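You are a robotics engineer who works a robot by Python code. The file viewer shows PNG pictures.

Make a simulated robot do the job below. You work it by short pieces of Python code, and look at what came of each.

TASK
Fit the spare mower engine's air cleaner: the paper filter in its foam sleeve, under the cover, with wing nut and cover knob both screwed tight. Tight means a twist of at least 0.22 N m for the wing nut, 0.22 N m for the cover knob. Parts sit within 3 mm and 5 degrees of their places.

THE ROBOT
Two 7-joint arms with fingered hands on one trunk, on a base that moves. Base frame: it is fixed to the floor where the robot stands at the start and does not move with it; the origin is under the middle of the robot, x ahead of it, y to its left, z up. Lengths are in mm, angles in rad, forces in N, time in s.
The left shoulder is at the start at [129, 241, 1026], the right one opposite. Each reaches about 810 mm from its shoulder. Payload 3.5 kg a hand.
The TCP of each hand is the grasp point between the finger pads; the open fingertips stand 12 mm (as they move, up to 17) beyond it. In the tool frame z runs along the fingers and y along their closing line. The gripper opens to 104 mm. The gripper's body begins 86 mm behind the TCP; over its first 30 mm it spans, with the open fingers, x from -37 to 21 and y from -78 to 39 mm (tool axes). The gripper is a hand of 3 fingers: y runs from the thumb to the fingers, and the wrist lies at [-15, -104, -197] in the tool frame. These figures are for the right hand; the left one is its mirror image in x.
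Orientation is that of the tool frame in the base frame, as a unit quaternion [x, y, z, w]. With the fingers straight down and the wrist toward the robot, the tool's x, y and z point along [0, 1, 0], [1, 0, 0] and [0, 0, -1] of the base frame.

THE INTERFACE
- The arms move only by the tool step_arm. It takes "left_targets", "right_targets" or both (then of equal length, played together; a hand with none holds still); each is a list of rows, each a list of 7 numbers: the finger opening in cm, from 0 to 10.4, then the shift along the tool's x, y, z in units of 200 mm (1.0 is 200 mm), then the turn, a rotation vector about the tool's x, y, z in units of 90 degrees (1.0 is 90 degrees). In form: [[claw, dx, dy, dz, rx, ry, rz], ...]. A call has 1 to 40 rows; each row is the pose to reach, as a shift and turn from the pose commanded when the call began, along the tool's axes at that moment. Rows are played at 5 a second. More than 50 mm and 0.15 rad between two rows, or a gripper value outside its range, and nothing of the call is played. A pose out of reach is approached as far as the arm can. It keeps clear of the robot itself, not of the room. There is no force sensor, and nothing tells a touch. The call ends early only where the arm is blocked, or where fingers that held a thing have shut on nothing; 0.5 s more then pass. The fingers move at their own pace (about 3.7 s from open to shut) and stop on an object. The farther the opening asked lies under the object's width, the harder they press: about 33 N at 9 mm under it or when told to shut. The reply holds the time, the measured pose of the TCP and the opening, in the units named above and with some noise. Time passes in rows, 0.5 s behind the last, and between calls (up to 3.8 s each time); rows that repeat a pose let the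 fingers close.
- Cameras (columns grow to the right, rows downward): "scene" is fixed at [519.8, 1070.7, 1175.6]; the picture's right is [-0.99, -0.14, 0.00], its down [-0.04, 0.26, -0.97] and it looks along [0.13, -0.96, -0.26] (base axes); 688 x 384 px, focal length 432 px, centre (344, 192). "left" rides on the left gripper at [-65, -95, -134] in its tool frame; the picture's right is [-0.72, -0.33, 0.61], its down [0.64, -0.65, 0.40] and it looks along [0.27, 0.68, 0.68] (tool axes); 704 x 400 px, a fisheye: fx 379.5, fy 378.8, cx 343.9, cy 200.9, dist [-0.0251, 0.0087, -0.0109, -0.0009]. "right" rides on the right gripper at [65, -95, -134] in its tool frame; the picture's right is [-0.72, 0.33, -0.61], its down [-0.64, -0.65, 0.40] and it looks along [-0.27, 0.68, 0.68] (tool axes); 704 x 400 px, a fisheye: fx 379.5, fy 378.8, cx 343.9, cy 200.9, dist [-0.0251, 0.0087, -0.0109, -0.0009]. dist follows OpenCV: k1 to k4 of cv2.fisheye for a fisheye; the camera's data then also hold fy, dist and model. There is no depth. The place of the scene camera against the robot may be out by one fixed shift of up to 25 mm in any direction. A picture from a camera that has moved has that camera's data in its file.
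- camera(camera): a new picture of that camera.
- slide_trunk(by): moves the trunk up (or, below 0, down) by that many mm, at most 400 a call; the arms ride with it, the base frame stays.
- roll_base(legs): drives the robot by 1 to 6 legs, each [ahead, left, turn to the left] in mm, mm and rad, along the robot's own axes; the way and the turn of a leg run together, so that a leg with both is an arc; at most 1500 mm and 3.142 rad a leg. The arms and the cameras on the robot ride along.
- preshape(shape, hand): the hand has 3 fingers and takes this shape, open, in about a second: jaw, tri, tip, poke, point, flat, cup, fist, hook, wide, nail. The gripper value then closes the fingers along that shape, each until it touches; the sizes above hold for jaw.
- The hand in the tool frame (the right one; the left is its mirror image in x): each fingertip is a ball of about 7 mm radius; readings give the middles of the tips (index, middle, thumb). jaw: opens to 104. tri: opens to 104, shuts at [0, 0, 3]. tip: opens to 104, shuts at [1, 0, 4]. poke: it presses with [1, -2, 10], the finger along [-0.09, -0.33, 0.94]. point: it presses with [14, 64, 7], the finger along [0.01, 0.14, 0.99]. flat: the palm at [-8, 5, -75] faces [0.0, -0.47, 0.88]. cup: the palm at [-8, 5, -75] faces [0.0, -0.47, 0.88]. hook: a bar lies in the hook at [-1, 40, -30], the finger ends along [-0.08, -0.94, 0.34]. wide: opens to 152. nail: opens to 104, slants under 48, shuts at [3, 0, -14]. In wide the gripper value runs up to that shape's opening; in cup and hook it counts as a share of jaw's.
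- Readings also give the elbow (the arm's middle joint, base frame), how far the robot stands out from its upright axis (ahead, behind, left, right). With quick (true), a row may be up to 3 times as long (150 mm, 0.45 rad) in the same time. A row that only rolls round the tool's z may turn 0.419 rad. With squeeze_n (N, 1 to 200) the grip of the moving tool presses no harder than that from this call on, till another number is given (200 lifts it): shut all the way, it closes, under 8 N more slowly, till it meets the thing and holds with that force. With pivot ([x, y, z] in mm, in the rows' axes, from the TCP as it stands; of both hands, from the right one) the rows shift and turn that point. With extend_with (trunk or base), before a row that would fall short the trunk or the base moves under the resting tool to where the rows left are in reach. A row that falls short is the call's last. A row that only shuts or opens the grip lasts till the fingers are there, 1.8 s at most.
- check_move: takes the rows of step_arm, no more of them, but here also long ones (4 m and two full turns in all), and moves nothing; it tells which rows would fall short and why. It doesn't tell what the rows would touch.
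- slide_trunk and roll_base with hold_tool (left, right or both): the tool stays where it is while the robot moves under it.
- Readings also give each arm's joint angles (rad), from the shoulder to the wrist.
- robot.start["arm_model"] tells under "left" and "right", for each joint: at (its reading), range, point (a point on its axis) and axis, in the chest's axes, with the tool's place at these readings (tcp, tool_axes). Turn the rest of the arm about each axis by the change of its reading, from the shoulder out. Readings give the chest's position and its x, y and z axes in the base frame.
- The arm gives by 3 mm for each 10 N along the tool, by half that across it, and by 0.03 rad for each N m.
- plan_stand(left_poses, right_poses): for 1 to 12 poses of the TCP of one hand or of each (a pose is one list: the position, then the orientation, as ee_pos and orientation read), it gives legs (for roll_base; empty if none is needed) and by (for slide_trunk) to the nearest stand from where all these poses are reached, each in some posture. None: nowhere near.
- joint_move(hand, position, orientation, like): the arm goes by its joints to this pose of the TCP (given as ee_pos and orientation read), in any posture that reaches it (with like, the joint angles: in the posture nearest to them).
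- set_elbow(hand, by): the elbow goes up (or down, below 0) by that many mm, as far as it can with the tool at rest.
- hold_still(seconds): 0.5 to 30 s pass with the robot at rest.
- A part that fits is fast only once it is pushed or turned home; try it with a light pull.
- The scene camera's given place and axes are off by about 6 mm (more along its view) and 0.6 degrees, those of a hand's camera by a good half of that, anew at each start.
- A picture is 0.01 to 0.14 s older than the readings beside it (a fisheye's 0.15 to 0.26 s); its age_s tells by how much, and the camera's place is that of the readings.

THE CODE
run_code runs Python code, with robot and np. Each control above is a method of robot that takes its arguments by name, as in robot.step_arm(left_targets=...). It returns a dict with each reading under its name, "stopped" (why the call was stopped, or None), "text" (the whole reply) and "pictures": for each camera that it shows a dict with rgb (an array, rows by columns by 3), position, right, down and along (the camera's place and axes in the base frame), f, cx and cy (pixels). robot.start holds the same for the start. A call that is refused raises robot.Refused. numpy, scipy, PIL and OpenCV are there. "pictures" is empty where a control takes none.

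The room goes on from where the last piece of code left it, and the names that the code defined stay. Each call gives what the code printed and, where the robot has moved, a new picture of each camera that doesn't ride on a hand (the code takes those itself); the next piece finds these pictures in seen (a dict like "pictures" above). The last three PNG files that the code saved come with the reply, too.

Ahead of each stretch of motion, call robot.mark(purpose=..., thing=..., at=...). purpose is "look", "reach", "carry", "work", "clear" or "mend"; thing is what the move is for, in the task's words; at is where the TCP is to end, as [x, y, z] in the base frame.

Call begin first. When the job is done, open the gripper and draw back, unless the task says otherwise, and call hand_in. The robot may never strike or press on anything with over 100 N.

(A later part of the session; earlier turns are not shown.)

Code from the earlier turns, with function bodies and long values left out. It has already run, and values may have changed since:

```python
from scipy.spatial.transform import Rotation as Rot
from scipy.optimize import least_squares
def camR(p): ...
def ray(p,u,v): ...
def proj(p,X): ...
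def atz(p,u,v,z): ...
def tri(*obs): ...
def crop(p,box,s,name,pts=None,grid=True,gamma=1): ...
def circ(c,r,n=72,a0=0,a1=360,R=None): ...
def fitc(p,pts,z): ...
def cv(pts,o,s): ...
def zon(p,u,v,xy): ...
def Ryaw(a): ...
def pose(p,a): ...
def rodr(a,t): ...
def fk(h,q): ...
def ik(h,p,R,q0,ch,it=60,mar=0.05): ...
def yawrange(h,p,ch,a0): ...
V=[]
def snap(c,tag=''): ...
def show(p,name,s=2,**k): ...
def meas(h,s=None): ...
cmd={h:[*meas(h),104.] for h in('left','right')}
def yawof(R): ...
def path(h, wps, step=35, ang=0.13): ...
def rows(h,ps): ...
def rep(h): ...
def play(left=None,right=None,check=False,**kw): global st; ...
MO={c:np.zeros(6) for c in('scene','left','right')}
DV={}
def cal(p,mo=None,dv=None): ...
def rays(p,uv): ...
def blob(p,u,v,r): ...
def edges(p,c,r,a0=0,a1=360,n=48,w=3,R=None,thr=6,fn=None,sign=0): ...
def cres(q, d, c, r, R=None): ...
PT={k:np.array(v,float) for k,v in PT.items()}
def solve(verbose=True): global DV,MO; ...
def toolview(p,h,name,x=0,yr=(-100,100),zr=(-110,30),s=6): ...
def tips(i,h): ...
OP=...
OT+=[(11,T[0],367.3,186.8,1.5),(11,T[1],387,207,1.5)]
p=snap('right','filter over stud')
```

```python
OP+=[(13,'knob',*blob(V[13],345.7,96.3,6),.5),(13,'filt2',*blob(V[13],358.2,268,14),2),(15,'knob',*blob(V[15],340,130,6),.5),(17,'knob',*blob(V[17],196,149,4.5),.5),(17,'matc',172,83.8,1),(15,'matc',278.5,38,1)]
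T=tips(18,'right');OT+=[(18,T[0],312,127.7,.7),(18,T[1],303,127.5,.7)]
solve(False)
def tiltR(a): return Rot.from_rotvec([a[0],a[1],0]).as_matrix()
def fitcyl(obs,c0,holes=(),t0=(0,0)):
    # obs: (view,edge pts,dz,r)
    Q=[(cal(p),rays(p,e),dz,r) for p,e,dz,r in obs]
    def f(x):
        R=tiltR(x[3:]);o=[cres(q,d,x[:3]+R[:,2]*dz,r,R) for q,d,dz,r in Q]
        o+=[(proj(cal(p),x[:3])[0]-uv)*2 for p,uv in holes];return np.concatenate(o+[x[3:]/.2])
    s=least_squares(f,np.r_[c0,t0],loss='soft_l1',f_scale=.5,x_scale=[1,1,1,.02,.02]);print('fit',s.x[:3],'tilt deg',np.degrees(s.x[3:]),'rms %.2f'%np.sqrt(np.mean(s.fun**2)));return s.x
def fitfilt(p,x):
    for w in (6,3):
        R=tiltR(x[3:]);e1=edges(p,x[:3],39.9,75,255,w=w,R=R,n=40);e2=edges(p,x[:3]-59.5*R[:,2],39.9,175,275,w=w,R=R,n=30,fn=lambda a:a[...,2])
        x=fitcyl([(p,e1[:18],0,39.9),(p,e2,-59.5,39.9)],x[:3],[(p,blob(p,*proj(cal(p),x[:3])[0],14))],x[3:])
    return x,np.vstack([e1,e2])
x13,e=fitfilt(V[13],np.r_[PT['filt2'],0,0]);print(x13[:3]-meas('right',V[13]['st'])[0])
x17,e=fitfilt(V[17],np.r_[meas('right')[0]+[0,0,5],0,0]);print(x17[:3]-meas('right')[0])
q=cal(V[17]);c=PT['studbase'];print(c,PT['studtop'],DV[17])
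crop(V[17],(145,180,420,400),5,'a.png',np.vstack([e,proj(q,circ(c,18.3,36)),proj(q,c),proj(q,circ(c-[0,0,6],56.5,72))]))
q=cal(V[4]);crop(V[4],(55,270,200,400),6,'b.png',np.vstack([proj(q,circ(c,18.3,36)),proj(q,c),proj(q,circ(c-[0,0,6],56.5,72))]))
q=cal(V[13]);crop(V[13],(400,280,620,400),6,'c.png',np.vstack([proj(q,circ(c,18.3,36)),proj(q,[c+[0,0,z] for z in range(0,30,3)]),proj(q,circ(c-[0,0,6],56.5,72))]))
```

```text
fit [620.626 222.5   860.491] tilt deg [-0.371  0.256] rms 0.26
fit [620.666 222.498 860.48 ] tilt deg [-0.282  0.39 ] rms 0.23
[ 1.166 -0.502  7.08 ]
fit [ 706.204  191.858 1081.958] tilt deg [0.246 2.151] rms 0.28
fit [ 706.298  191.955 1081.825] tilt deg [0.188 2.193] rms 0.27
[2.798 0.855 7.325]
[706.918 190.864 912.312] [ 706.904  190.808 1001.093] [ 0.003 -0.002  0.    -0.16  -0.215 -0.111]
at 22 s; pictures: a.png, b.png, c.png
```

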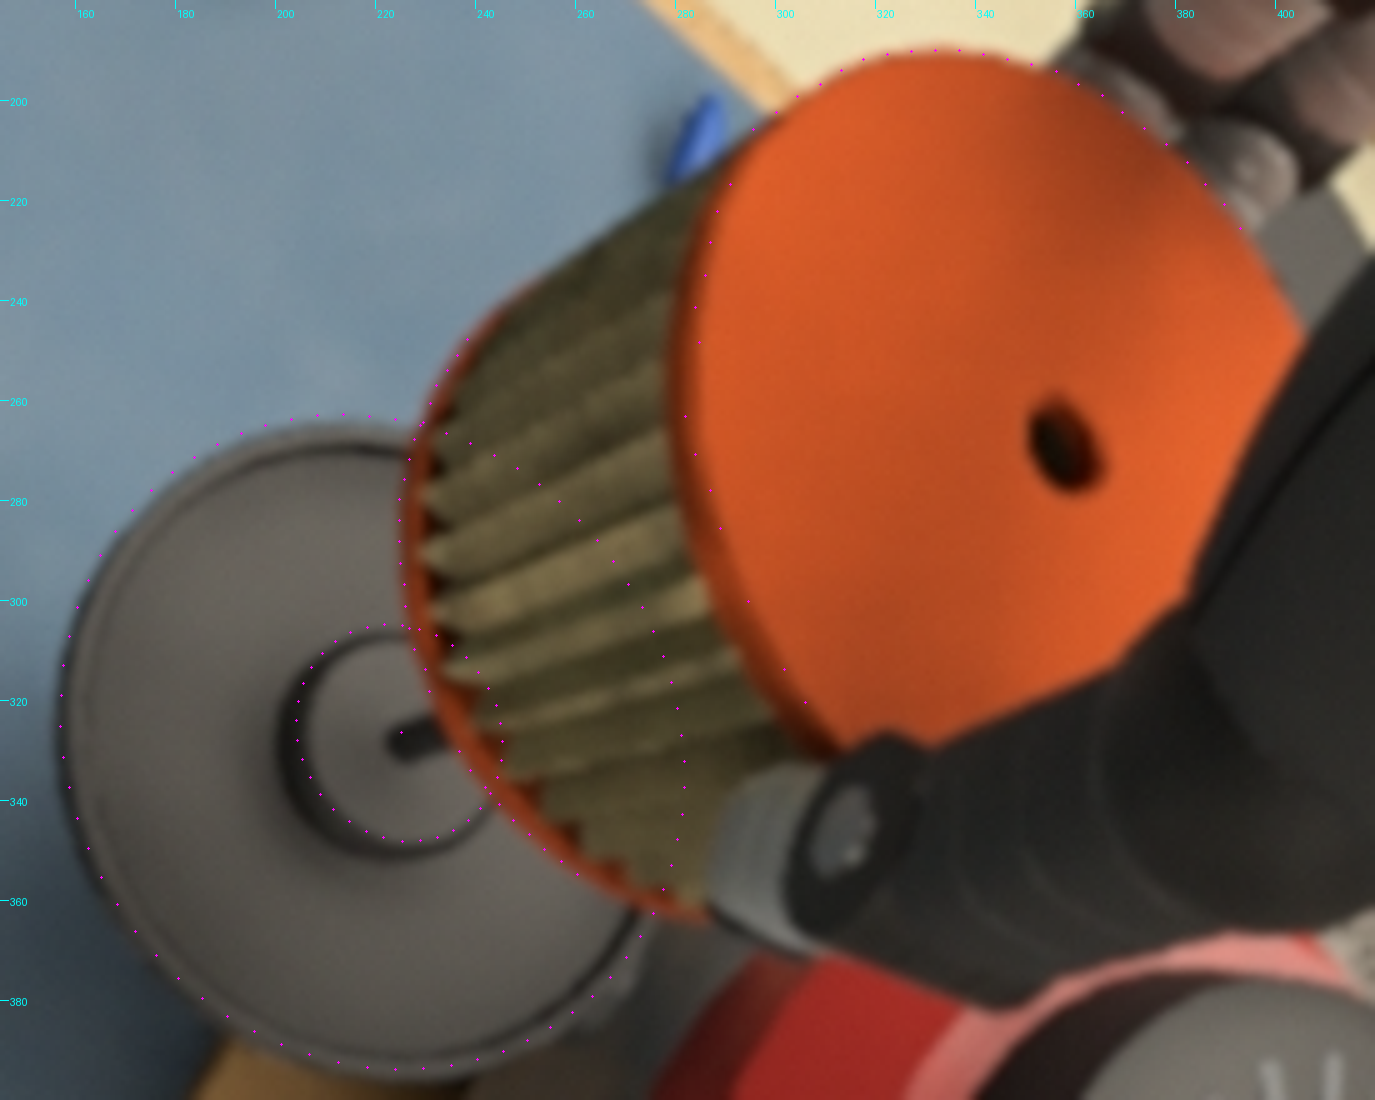

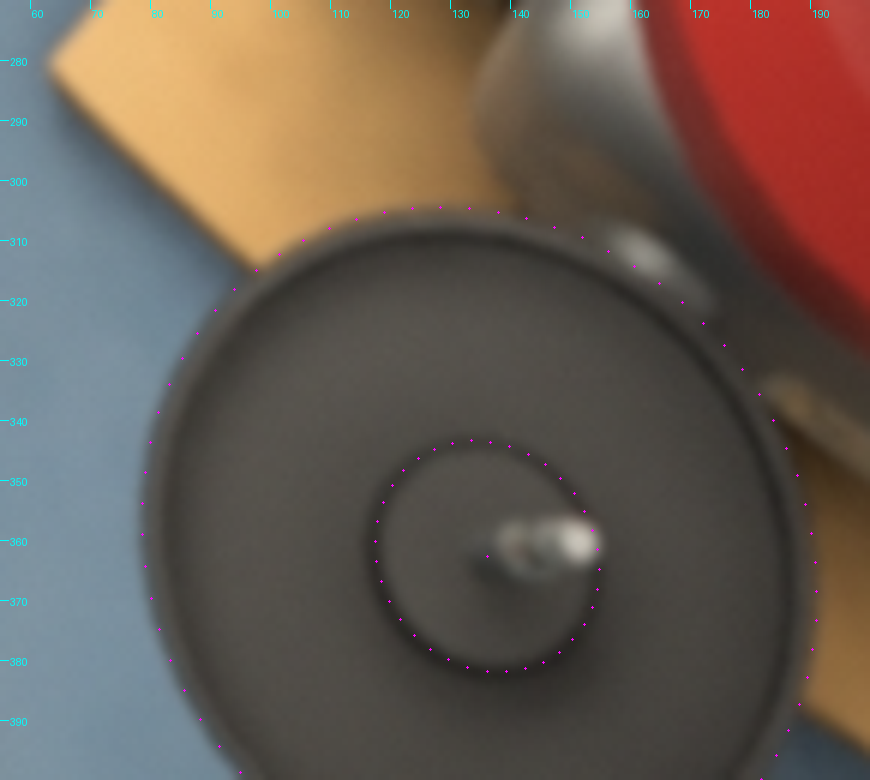

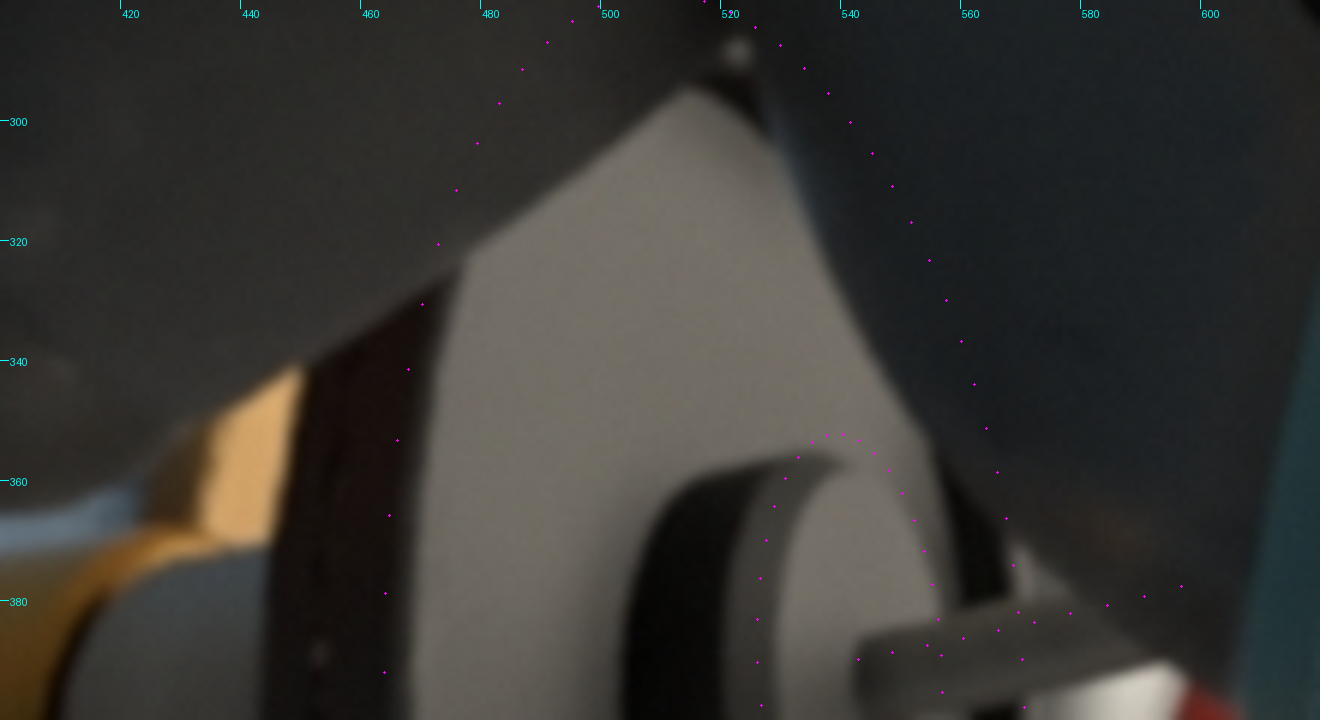

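```python
OP+=[(17,'studbase',225.3,328.7,.5),(13,'studbase',544,393,1)]
solve(False);print(PT['studbase'],PT['studtop'],MO['right'],DV[17])
x17,e=fitfilt(V[17],x17)
x13,e=fitfilt(V[13],x13);print(PT['filt2'])
t,R=meas('right');off=R.T@(x17[:3]-t);Rl=tiltR(x17[3:]).T@cmd['right'][1]
stud=PT['studtop'][:2].copy()
def tcp_for(top): return np.array(top)-Rl@off
print(off,tcp_for([*stud,1012]))
robot.mark(purpose='carry',thing='paper filter',at=list(tcp_for([*stud,962])))
play(right=path('right',[(tcp_for([*stud,1068]),Rl,None,15),(tcp_for([*stud,1012]),Rl,None,15)]))
p=snap('right','filter near tip');crop(snap('scene'),(260,105,370,225),8,'b.png')
t,R=meas('right');x19,e=fitfilt(p,np.r_[t+R@off,0,0]);q=cal(p);c=PT['studbase']
crop(p,(145,180,420,400),5,'a.png',np.vstack([e,proj(q,PT['studtop']),proj(q,circ(c-[0,0,6],56.5,72))]))
print(proj(q,PT['knob']),blob(p,*proj(q,PT['knob'])[0],5))
```

```text
[707.686 190.309 912.008] [ 707.622  190.331 1000.545] [ 0.001 -0.005  0.002 -3.985  1.78  -1.052] [ 0.004 -0.003  0.    -0.203 -0.342 -0.017]
fit [ 706.292  192.616 1081.533] tilt deg [0.272 2.133] rms 0.80
fit [ 706.459  192.843 1081.298] tilt deg [0.188 2.278] rms 0.28
fit [620.778 223.095 860.177] tilt deg [-0.21   0.256] rms 0.75
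fit [620.902 223.295 859.947] tilt deg [-0.299  0.45 ] rms 0.22
[620.511 223.103 858.912]
[-2.935  1.764 -6.802] [ 704.959  188.545 1005.092]
right t 23.5 pos [ 704.2  188.8 1006.1] yaw 90.0 err [-0.759  0.255  1.008] rot err deg [-0.041 -0.013 -0.001] w 70.8 stopped None
   tips [[6.6, 43.4, 4.1], [-10.8, 43.6, 4.1], [0.2, -43.9, 3.0]] q [1.527, 0.494, -1.588, 1.709, 1.672, -0.901, -0.449] elbow [590.8, -168.4, 1226.2] chest [293.9, 191.4, 1261.9]
["right joints allow a turn about the tool's z of: [3.142, -2.618]"]
V 19 right filter near tip
V 20 scene 
fit [ 707.43   189.795 1013.046] tilt deg [-0.164  0.116] rms 2.30
fit [ 707.621  190.169 1012.56 ] tilt deg [-0.614  0.12 ] rms 0.26
[[213.015 105.371]] (np.float64(213.57724749336765), np.float64(105.08386566706702))
at 24 s; pictures: scene, b.png, a.png
```

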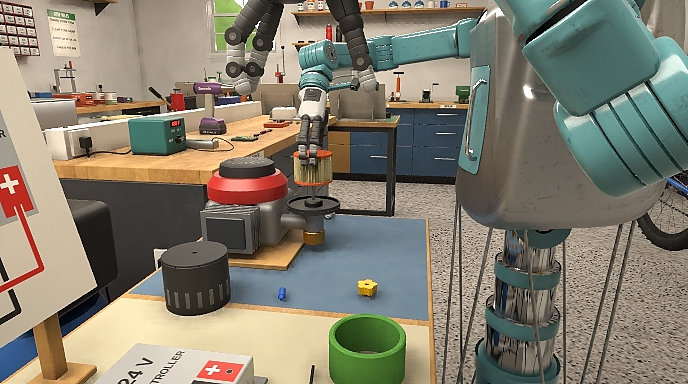

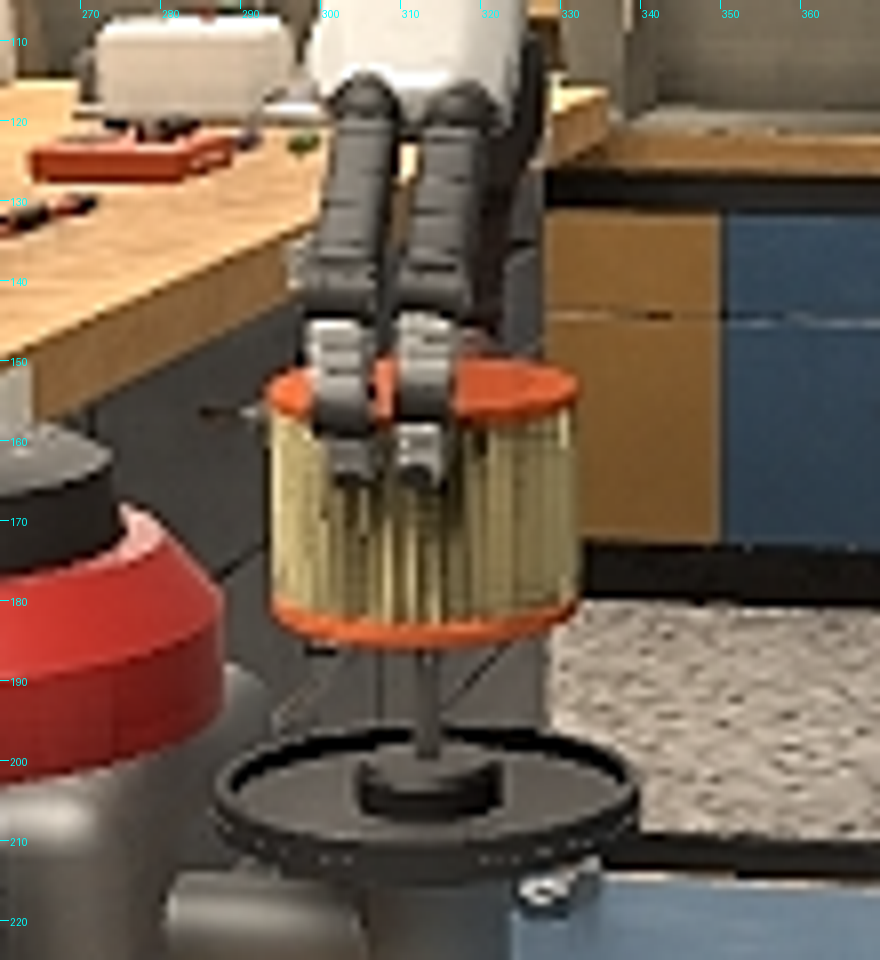

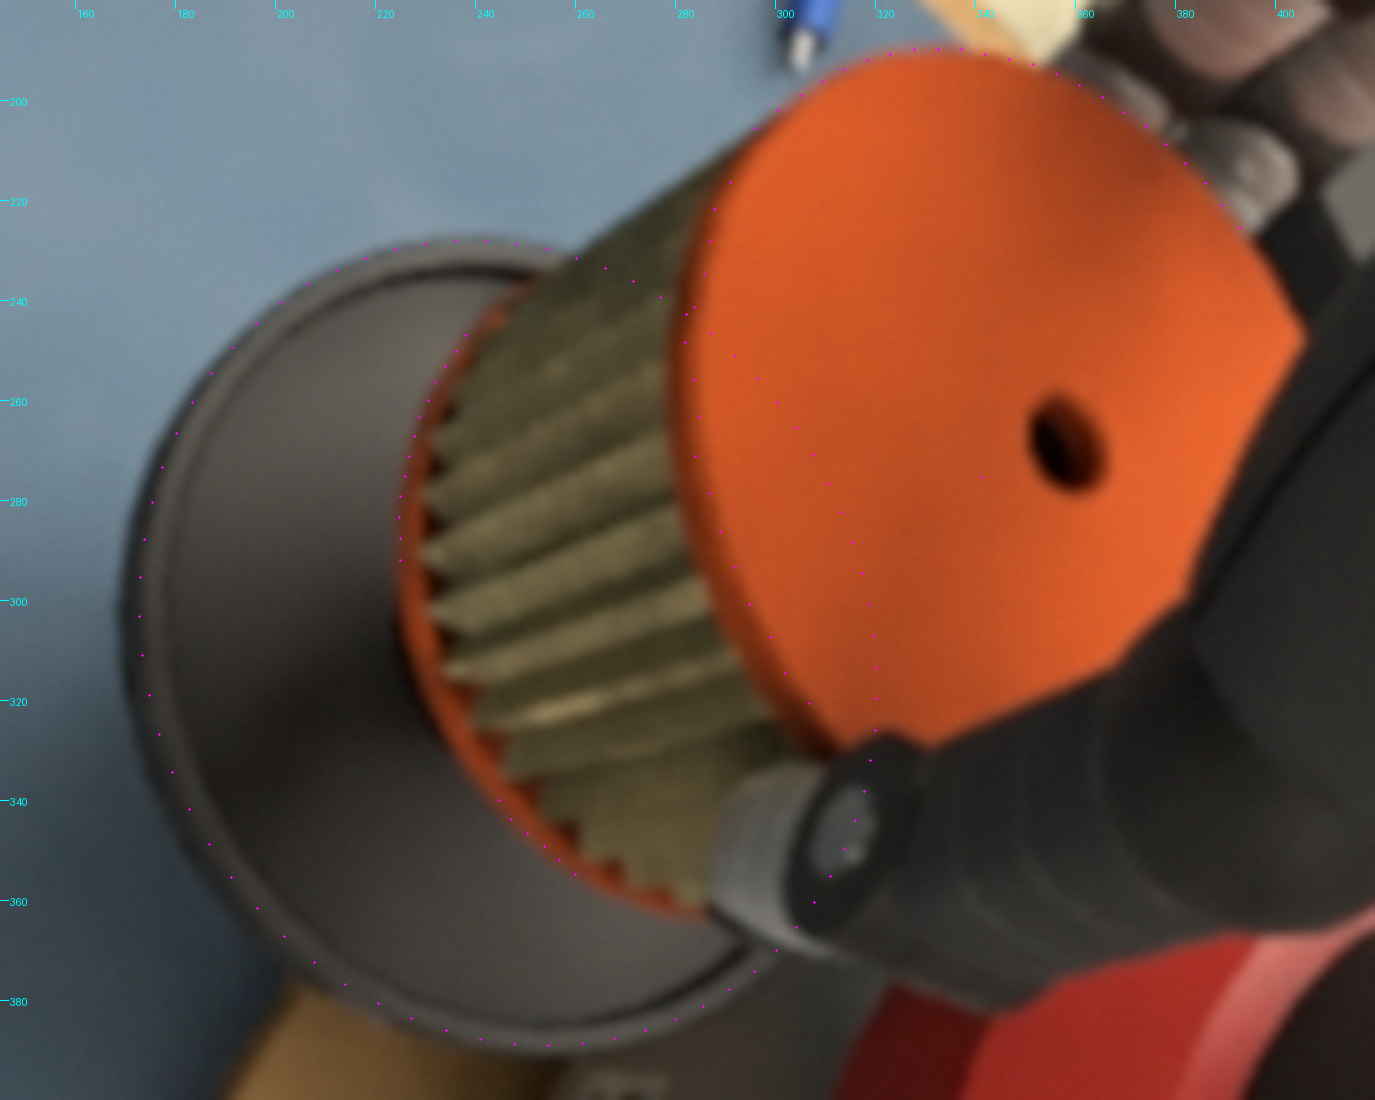

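```python
play(right=path('right',[(cmd['right'][0]+[0,0,-22],None,None,5.5)]))
p=snap('right','stud through');crop(snap('scene'),(260,105,370,225),8,'b.png')
q=cal(p);crop(p,(145,180,420,400),5,'a.png',np.vstack([e,proj(q,PT['studtop']),proj(q,circ(c-[0,0,6],56.5,72))]))
```

```text
right t 24.8 pos [705.2 188.7 982.3] yaw 90.0 err [ 0.241  0.155 -0.792] rot err deg [-0.041 -0.013 -0.001] w 70.8 stopped None
   tips [[6.6, 43.4, 4.1], [-10.8, 43.6, 4.1], [0.2, -43.9, 3.0]] q [1.485, 0.489, -1.602, 1.691, 1.641, -0.871, -0.466] elbow [589.8, -162.9, 1211.5] chest [293.9, 191.5, 1261.9]
["right joints allow a turn about the tool's z of: [3.142, -2.618]"]
V 21 right stud through
V 22 scene
at 25 s; pictures: scene, b.png, a.png
```

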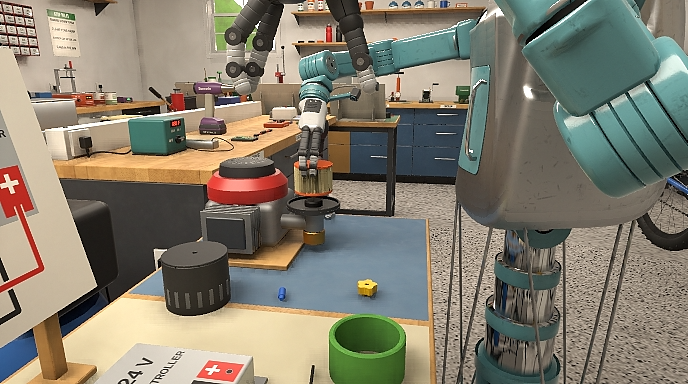

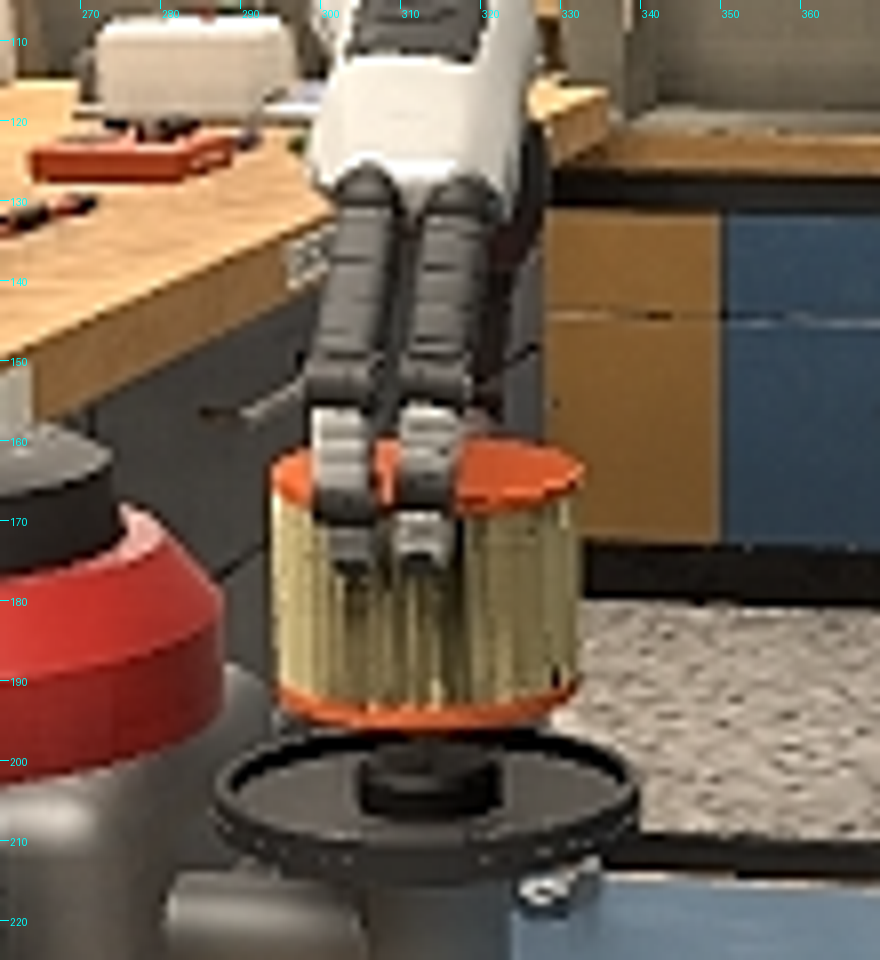

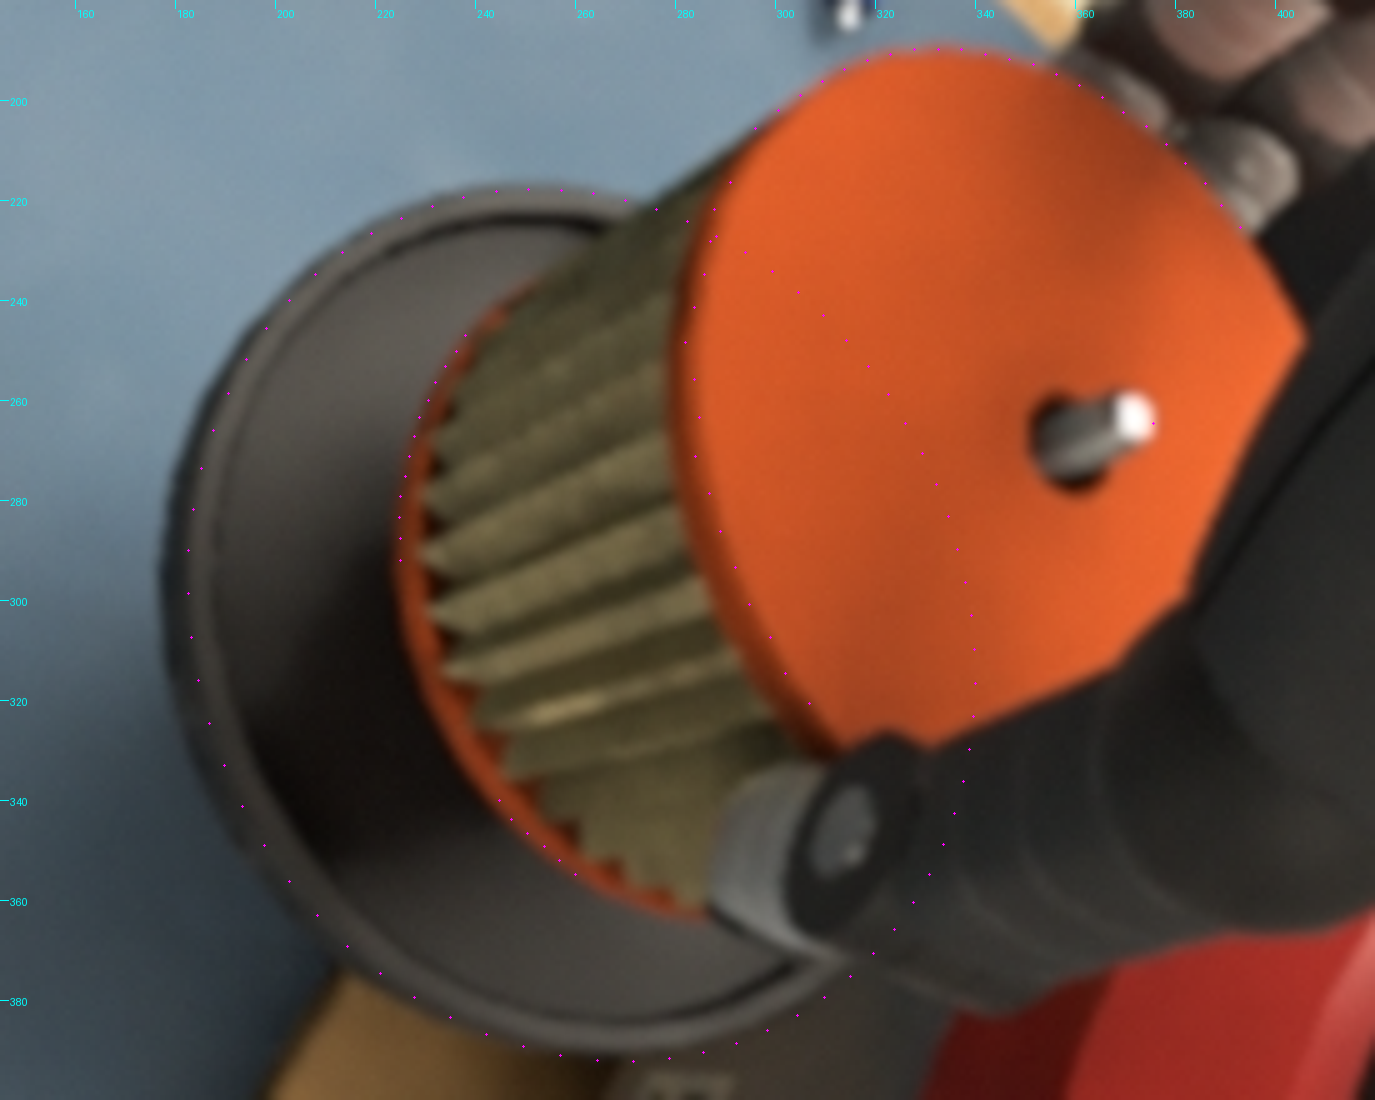

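```python
OP+=[(21,'studtop',371.7,263.2,.7)]
c0=cmd['right'][0].copy()
play(right=path('right',[([c0[0]-.3,c0[1],968],None,None,8),([c0[0]-.3,c0[1],952.5],None,None,4)]))
p=snap('right','filter seated');crop(snap('scene'),(260,105,370,225),8,'b.png')
q=cal(p);crop(p,(145,180,440,400),5,'a.png',np.vstack([e,proj(q,PT['studtop']),proj(q,circ(c-[0,0,6],56.5,72))]))
t,R=meas('right');x23,e=fitfilt(p,np.r_[t+R@off,0,0])
```

```text
right t 26.5 pos [704.3 190.2 953.1] yaw 90.0 err [-0.359  1.655  0.6  ] rot err deg [-0.041 -0.013 -0.001] w 70.8 stopped None
   tips [[6.6, 43.4, 4.1], [-10.8, 43.6, 4.1], [0.2, -43.9, 3.0]] q [1.442, 0.473, -1.641, 1.658, 1.616, -0.819, -0.492] elbow [586.9, -159.8, 1195.9] chest [293.3, 191.3, 1261.8]
["right joints allow a turn about the tool's z of: [3.142, -2.443]"]
V 23 right filter seated
V 24 scene 
fit [709.017 194.185 955.299] tilt deg [2.508 0.584] rms 2.05
fit [709.217 194.895 954.718] tilt deg [1.946 0.583] rms 1.13
at 26 s; pictures: scene, b.png, a.png
```

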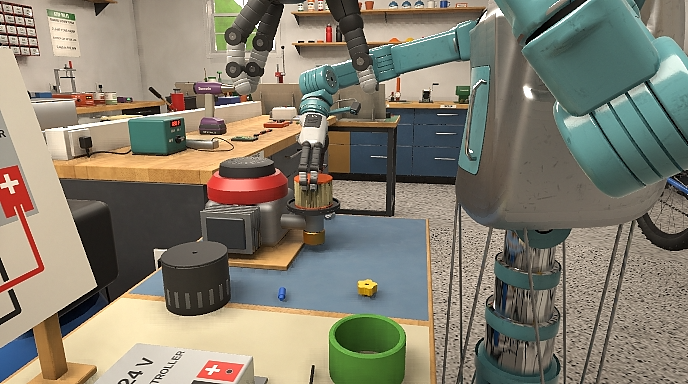

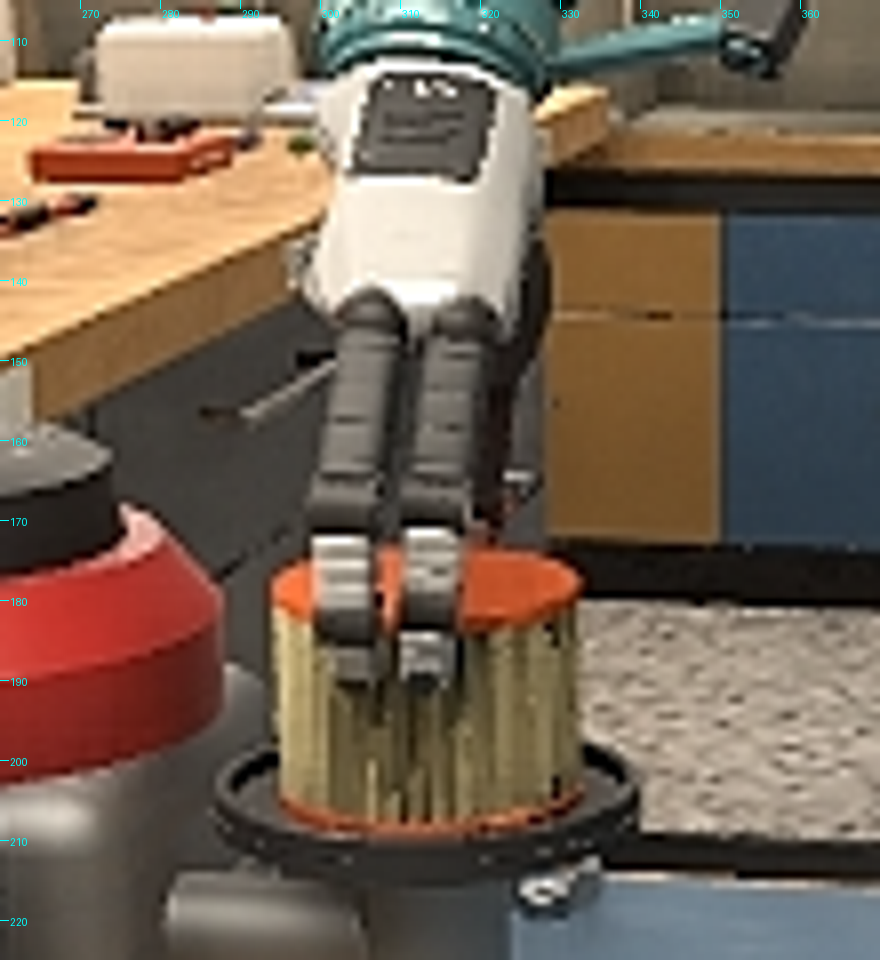

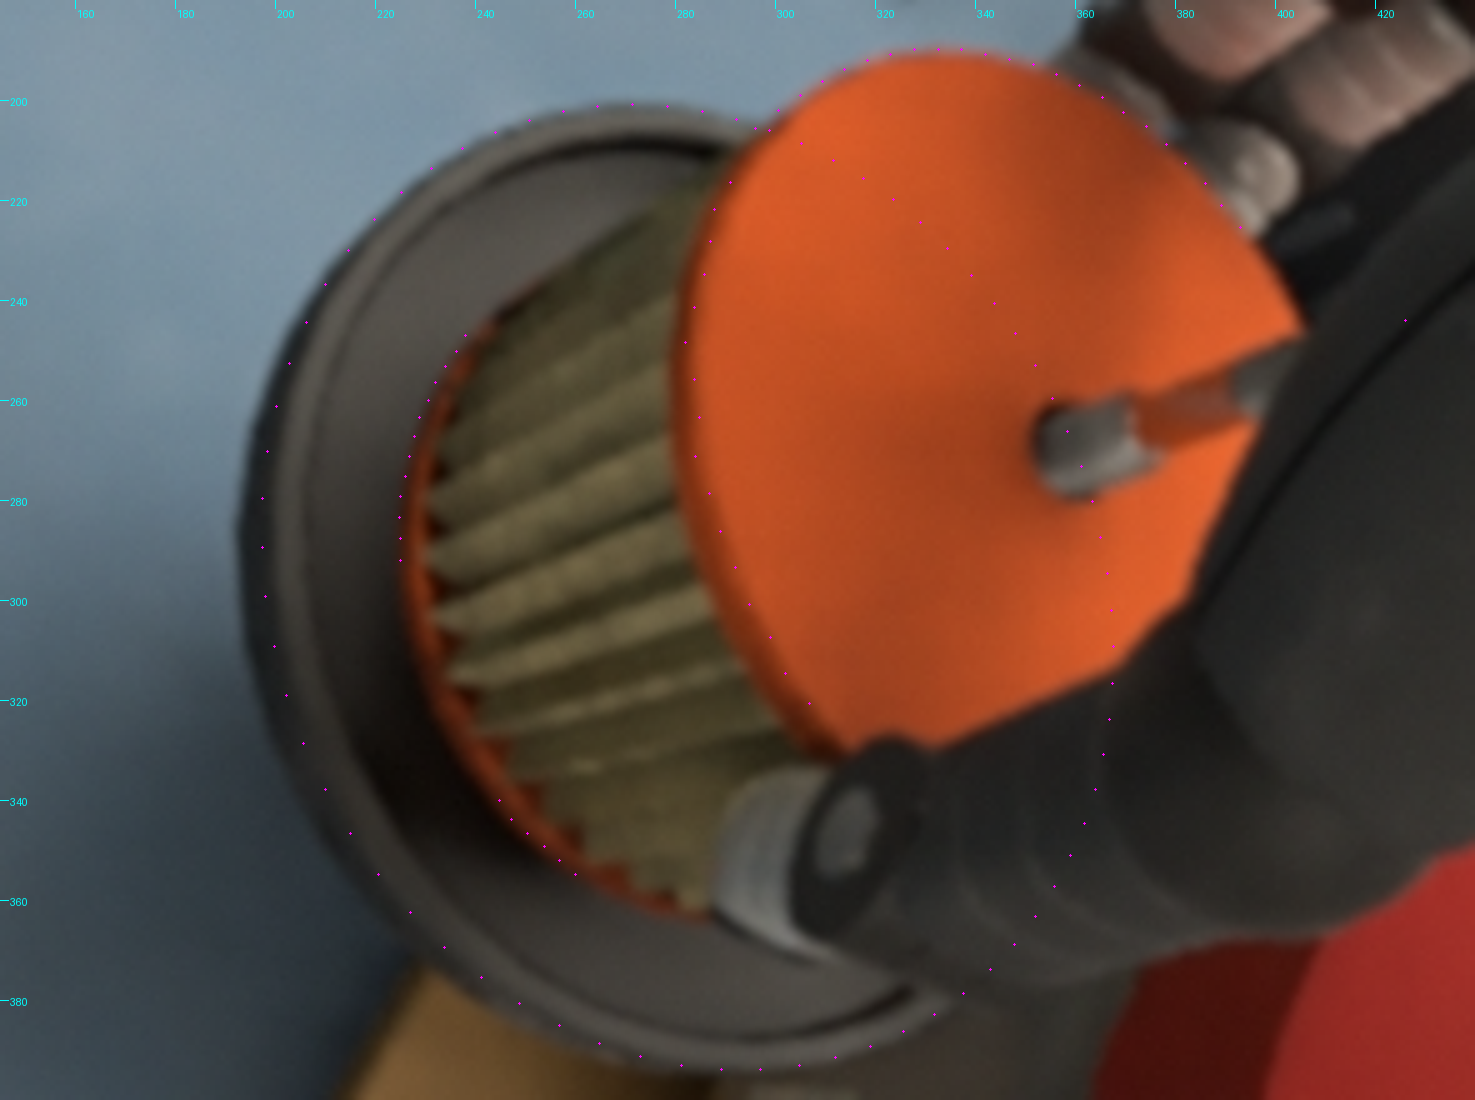

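```python
robot.mark(purpose='work',thing='paper filter',at=[704.6,188.5,950])
play(right=path('right',[(cmd['right'][0]+[0,0,-3.5],None,None,2)]))
p=snap('right','filter pressed');q=cal(p);crop(p,(145,180,440,400),4,'a.png',np.vstack([proj(q,PT['studtop']),proj(q,circ(c-[0,0,6],56.5,72))]))
```

```text
right t 27.2 pos [705.1 189.5 951.6] yaw 90.0 err [0.441 0.955 2.6  ] rot err deg [ 0.302 -0.242  0.006] w 70.7 stopped None
   tips [[6.6, 43.4, 4.1], [-10.8, 43.6, 4.1], [0.2, -43.9, 3.0]] q [1.436, 0.475, -1.639, 1.656, 1.616, -0.815, -0.497] elbow [588.0, -158.2, 1197.1] chest [292.9, 191.3, 1261.9]
["right joints allow a turn about the tool's z of: [3.142, -2.443]"]
V 25 right filter pressed
at 27 s; pictures: scene, a.png
```

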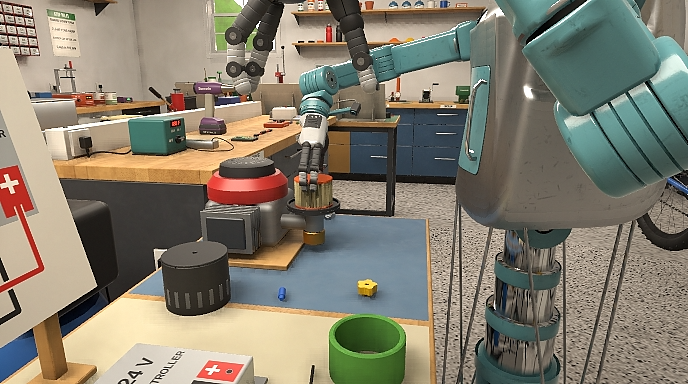

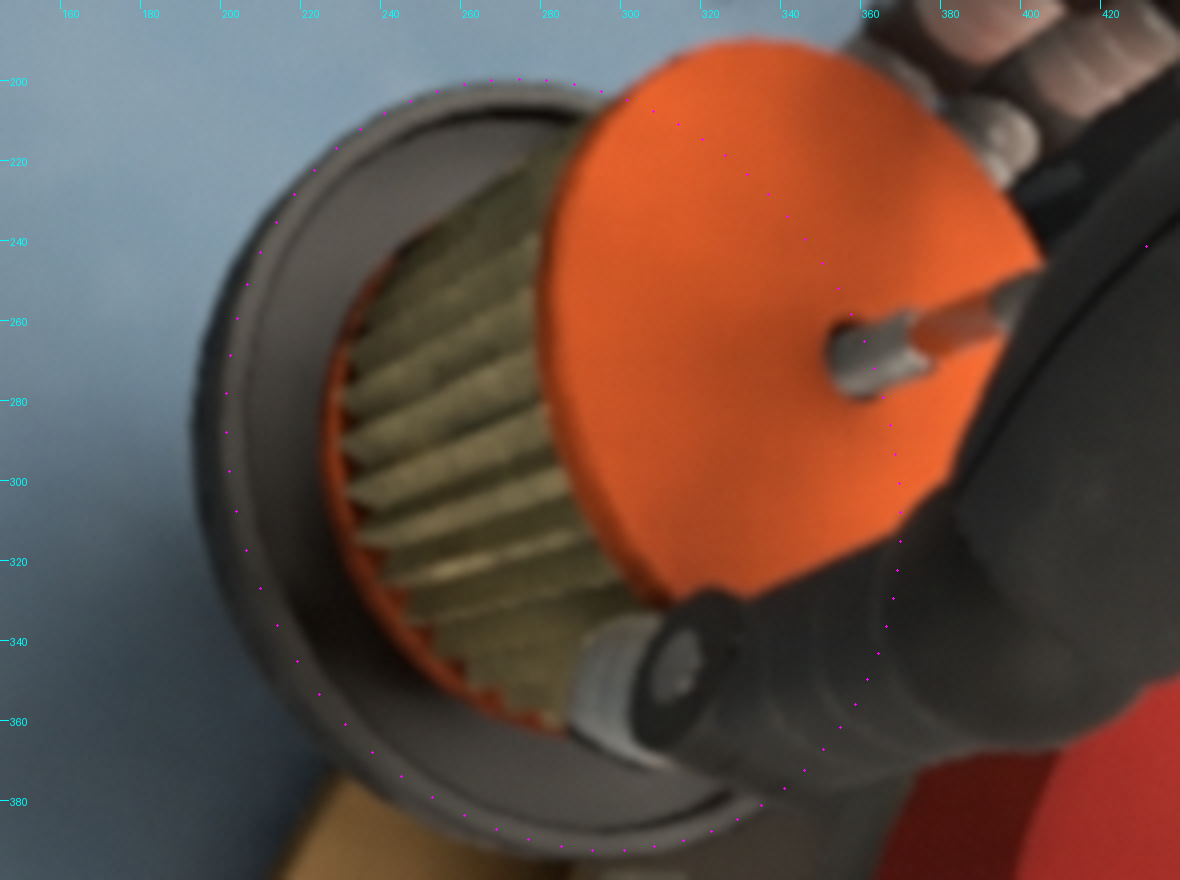

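```python
c0=cmd['right'][0].copy()
robot.mark(purpose='clear',thing='paper filter',at=[713,-17,1035])
play(right=path('right',[([c0[0],c0[1],951.5],None,94),(None,None,94),([705,189,1035],90,94,28),([713,-17,1035],100,60,42)]))
robot.mark(purpose='reach',thing='foam sleeve',at=[559,580,900])
st=robot.preshape(shape='wide',hand='left');rep('left')
cmd['left']=[*meas('left'),152.]
ps=path('left',[([559,580.5,905],-90,122)])
play(left=ps+[],check=True)
show(snap('right','wait over nut'),'a.png')
```

```text
right t 29.7 pos [ 712.2  -18.  1037.2] yaw 100.2 err [-0.8 -1.   2.2] rot err deg [0.    0.    0.212] w 60.2 stopped None
   tips [[5.7, 36.7, 3.3], [-10.2, 37.0, 3.7], [-0.6, -37.2, 3.1]] q [1.499, 0.941, -1.429, 1.644, 2.054, -1.281, -1.131] elbow [512.6, -275.9, 1231.0] chest [293.5, 191.7, 1261.3]
["right joints allow a turn about the tool's z of: [3.491, -2.269]"]
left t 30.6 pos [ 615.3  643.2 1157.1] yaw 0.2 err [0.1 0.1 0.3] rot err deg [0. 0. 0.] w 150.7 stopped None
   tips [[-6.4, 81.6, -14.6], [10.1, 82.1, -11.5], [0.4, -82.9, -13.8]] q [0.206, 1.052, 0.686, 2.201, 1.255, -1.899, 0.276] elbow [350.8, 708.0, 1130.0] chest [293.3, 191.4, 1261.3]
13 rows: every row is in reach
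left fingertips at the last pose, as now bent (base frame): [[553.0, 498.0, 918.0], [570.0, 498.0, 916.0], [560.0, 663.0, 919.0]]
V 26 right wait over nut
at 31 s; pictures: scene, a.png
```

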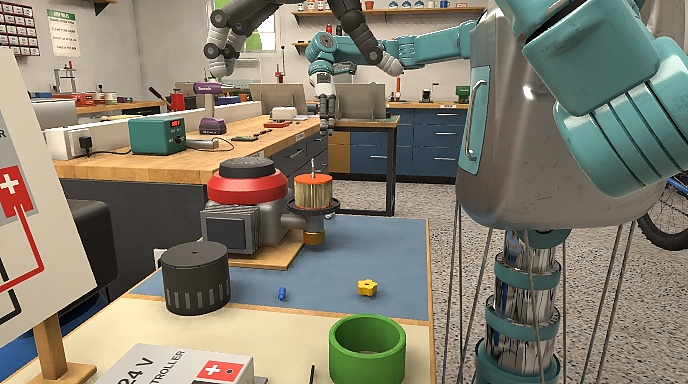

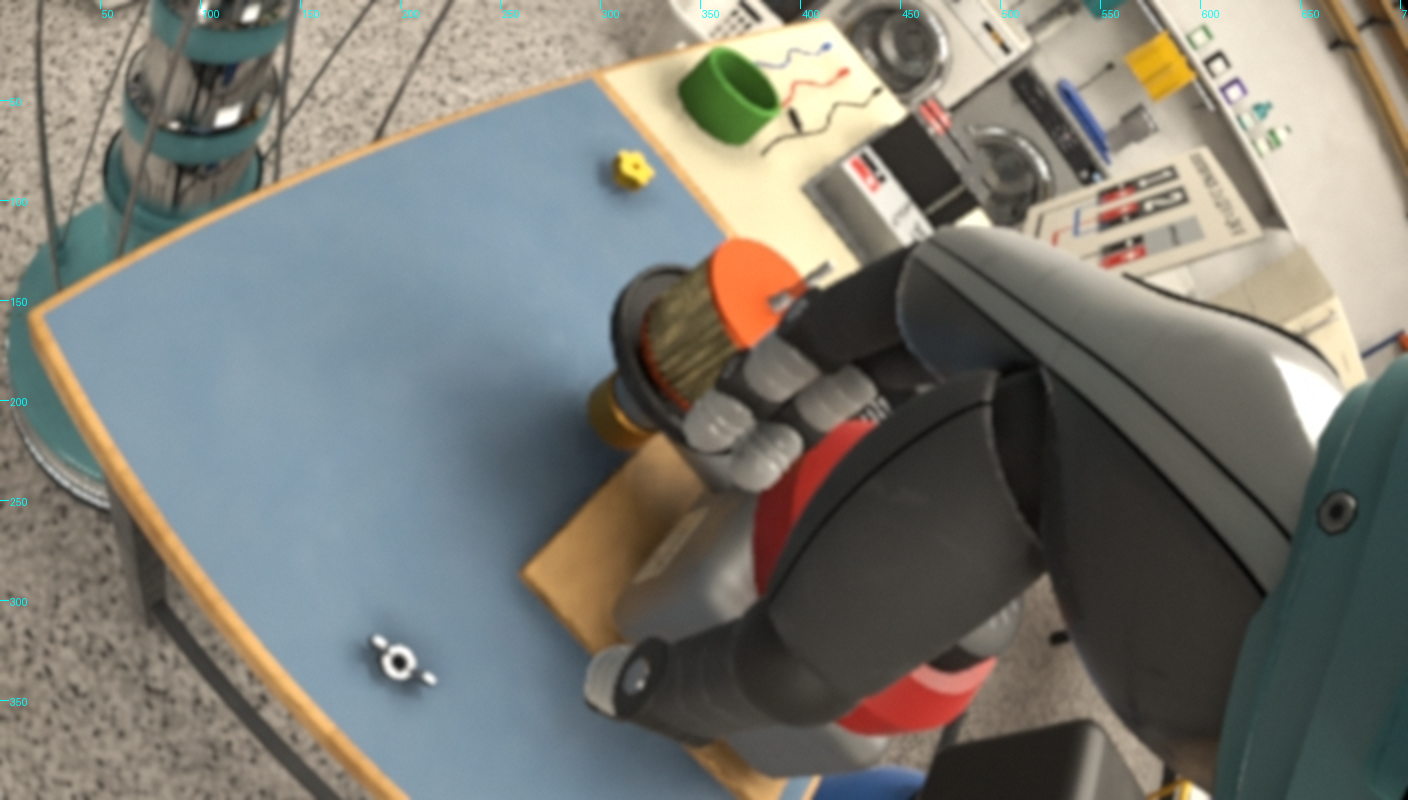

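```python
sw=snap('scene','wide');toolview(sw,'left','c.png',yr=(-110,110))
play(left=path('left',[([559,580.5,890],-90,120)]))
p=snap('left','over sleeve');show(p,'a.png');crop(snap('scene'),(280,200,450,384),5,'b.png')
```

```text
V 27 scene wide
left t 33.7 pos [558.2 579.7 889.7] yaw -90.2 err [-0.8 -0.8 -0.3] rot err deg [-0.229 -0.115 -0.229] w 118.7 stopped None
   tips [[-6.1, 66.4, -2.3], [10.5, 66.8, -0.4], [-0.3, -67.0, -2.9]] q [-0.14, 0.843, 0.278, 1.817, 1.532, -1.684, -1.487] elbow [295.6, 664.4, 1065.9] chest [293.1, 191.4, 1262.2]
["left joints allow a turn about the tool's z of: [2.269, -2.269]"]
V 28 left over sleeve
V 29 scene
at 34 s; pictures: scene, c.png, a.png, b.png
```

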